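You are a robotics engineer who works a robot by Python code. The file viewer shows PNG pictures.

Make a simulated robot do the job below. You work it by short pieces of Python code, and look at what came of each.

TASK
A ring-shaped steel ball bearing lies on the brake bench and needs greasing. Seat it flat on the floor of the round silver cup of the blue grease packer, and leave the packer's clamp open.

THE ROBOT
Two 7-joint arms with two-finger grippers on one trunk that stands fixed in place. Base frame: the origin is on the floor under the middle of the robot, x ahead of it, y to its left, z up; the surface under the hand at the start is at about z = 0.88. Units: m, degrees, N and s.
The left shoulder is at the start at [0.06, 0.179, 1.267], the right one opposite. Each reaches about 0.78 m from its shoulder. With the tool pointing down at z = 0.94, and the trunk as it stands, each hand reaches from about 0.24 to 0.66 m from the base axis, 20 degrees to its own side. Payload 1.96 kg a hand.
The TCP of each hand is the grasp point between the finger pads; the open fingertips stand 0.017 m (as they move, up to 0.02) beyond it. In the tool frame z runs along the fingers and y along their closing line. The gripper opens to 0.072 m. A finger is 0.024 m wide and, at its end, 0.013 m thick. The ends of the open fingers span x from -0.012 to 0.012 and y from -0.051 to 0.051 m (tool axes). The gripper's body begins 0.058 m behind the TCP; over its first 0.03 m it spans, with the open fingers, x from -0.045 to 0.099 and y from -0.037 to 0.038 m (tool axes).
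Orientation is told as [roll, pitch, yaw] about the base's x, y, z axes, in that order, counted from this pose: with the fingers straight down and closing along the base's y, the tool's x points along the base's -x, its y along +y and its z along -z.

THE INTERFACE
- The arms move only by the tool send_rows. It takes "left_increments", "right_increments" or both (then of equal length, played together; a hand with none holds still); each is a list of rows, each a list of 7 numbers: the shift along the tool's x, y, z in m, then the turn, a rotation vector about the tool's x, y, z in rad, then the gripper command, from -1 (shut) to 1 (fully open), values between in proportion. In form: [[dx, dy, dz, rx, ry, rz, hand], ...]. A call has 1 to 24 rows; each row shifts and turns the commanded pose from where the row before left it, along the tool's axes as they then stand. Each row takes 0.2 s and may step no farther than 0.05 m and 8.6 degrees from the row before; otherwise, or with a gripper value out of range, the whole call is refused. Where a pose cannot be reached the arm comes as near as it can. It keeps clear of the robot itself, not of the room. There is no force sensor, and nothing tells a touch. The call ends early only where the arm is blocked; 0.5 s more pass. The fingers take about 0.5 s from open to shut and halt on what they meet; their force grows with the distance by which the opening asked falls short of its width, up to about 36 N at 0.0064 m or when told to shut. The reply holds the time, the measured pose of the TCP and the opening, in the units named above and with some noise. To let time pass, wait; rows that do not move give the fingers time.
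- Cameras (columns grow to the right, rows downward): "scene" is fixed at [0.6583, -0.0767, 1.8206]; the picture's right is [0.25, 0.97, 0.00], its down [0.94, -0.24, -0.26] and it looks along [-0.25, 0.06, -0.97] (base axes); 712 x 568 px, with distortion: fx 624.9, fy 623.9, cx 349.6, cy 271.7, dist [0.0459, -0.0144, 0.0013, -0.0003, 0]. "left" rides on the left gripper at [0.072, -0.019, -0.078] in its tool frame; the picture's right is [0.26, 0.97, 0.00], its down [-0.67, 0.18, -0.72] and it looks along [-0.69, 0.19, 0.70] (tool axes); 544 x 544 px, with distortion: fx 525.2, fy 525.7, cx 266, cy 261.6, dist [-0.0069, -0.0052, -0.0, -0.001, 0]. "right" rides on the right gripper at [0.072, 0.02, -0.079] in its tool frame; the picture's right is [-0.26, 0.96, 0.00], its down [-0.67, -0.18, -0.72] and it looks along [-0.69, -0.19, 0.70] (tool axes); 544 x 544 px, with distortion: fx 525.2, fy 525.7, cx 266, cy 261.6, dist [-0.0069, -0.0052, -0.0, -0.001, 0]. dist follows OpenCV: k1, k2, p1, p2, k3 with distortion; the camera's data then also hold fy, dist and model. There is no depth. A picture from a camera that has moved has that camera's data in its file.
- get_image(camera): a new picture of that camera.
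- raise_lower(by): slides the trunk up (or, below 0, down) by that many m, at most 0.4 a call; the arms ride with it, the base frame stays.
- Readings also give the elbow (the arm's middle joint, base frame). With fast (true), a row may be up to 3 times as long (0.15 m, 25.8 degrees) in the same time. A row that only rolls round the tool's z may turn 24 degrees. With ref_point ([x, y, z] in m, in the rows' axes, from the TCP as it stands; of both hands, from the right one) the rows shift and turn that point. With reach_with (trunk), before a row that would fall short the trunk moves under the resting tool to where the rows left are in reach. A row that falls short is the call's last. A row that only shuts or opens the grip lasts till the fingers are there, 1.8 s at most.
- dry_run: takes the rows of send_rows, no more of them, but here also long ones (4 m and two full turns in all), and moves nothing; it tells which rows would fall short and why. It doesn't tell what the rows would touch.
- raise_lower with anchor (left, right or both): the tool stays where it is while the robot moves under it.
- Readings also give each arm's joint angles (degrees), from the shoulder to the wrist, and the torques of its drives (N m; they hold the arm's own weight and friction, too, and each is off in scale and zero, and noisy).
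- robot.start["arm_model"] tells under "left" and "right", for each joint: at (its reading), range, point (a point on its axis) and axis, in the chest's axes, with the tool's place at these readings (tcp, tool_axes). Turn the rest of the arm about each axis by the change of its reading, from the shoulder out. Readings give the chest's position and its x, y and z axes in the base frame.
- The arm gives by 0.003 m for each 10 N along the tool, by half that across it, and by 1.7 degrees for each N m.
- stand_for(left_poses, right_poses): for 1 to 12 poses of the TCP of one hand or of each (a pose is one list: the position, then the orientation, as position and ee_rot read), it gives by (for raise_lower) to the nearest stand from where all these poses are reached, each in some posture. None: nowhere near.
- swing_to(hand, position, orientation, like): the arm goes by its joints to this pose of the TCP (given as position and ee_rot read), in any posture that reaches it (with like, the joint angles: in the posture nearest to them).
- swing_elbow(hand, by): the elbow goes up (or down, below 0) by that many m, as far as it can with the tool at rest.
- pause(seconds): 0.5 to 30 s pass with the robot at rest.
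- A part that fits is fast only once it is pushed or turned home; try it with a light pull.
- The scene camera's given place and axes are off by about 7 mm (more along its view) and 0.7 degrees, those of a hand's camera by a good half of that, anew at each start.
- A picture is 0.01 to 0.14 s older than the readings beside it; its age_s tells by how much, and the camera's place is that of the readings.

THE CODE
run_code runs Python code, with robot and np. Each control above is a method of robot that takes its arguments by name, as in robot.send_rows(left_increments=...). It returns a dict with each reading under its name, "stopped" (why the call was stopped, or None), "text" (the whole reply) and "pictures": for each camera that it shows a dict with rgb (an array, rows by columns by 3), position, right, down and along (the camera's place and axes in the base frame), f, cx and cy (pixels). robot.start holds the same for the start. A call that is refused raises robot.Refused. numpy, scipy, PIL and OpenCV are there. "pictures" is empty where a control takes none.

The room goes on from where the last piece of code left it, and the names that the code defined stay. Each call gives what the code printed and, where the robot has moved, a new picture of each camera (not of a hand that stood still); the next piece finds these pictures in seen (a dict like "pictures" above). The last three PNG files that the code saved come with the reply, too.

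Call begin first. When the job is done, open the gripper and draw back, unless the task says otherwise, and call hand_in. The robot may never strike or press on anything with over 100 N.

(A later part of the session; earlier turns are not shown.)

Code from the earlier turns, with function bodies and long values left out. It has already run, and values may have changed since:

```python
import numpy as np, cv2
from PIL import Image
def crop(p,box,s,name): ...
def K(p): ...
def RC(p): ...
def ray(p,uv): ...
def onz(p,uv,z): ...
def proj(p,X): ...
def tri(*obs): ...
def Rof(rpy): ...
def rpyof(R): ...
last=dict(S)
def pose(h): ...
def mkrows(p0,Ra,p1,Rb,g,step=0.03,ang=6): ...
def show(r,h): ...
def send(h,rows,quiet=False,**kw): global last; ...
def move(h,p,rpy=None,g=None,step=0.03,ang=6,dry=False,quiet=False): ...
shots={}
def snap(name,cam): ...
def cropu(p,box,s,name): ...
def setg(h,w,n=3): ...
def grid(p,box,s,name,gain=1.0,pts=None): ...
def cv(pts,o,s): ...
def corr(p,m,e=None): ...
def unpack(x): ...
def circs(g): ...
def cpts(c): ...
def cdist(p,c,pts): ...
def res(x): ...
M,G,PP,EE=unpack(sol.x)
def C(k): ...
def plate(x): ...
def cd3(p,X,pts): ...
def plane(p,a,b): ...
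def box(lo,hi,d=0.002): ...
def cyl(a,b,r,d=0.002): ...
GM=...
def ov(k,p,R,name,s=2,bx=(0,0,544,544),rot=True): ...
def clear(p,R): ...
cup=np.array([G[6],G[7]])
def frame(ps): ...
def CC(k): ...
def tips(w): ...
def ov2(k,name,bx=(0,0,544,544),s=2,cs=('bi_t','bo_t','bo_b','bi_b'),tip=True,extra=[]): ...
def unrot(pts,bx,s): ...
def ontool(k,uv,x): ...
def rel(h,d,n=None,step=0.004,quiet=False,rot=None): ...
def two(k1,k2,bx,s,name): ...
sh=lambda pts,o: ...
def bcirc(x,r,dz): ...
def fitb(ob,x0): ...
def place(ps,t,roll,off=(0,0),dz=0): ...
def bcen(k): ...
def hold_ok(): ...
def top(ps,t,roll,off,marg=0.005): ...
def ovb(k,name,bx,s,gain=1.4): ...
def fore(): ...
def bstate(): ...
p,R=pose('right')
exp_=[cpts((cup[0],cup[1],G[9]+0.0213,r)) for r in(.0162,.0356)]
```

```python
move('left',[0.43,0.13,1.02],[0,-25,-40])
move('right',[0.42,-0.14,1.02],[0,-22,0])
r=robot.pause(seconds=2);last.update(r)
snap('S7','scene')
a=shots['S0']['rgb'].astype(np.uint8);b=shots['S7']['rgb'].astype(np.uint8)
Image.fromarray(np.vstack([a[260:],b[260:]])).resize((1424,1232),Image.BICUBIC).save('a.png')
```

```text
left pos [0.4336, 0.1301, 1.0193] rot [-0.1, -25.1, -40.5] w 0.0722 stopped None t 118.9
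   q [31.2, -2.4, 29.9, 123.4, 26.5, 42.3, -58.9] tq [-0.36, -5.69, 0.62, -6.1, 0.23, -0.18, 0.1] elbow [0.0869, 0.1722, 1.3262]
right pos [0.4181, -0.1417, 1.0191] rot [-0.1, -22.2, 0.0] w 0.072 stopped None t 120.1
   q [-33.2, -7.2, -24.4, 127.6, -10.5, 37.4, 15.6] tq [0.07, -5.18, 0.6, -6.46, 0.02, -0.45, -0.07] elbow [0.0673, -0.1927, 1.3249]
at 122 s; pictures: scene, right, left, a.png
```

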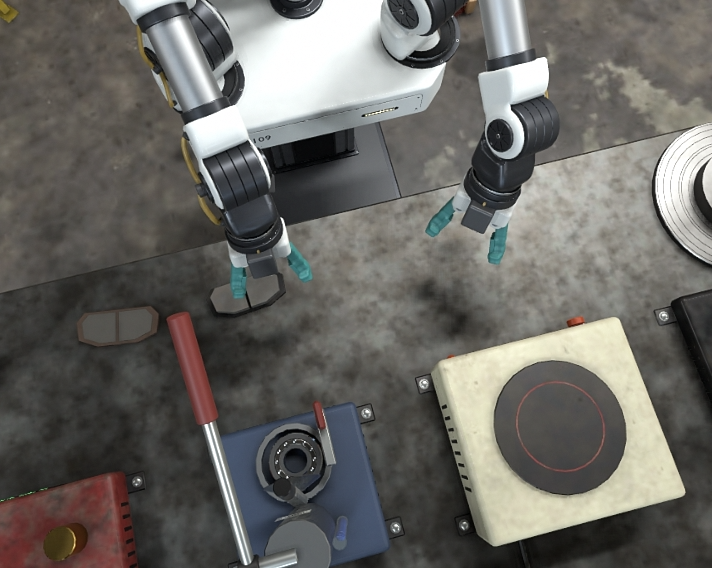

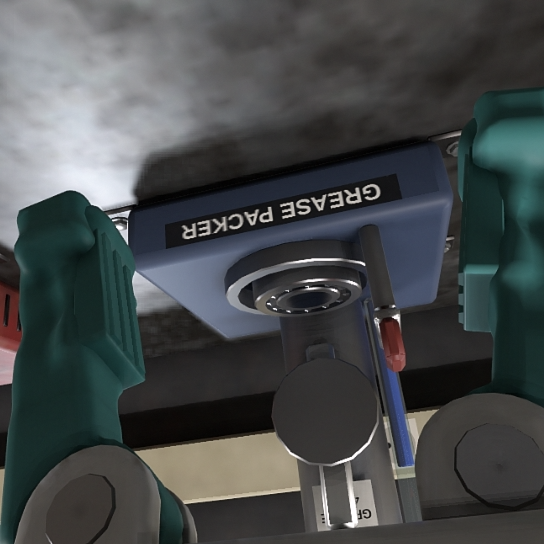

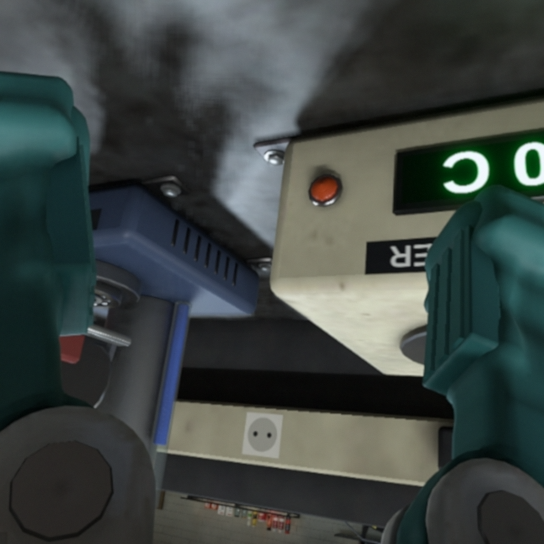

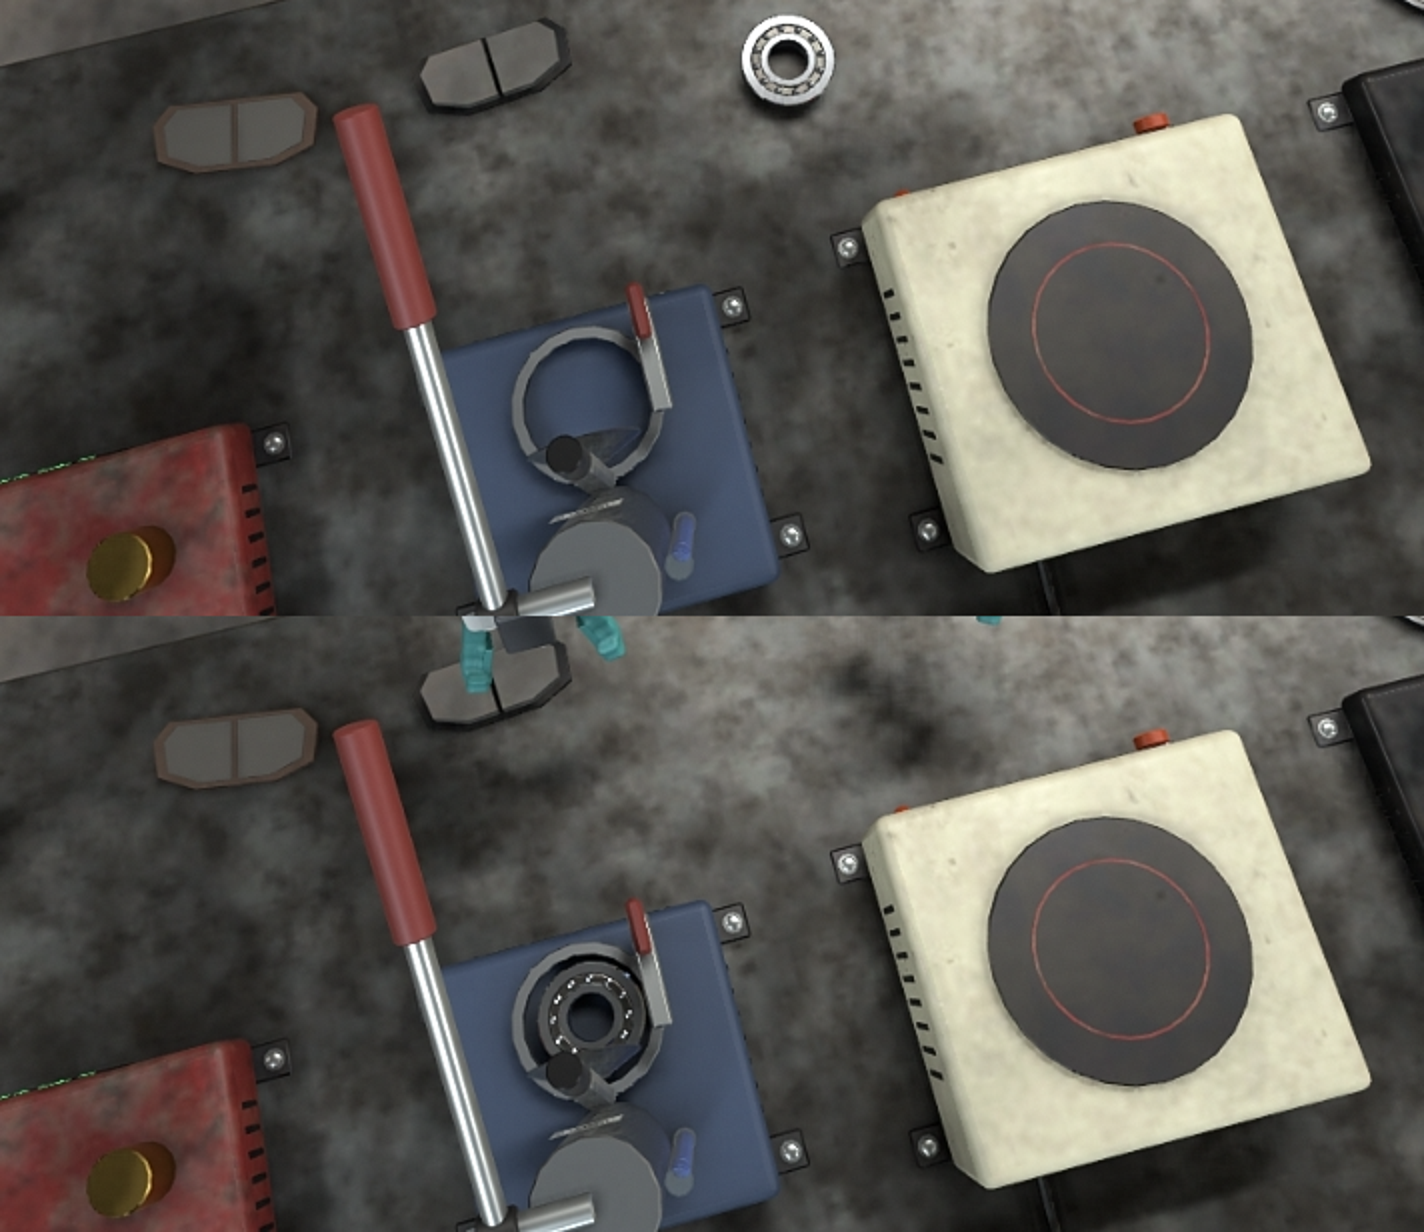

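Request:
hand_in()

```text
Handed in.
```

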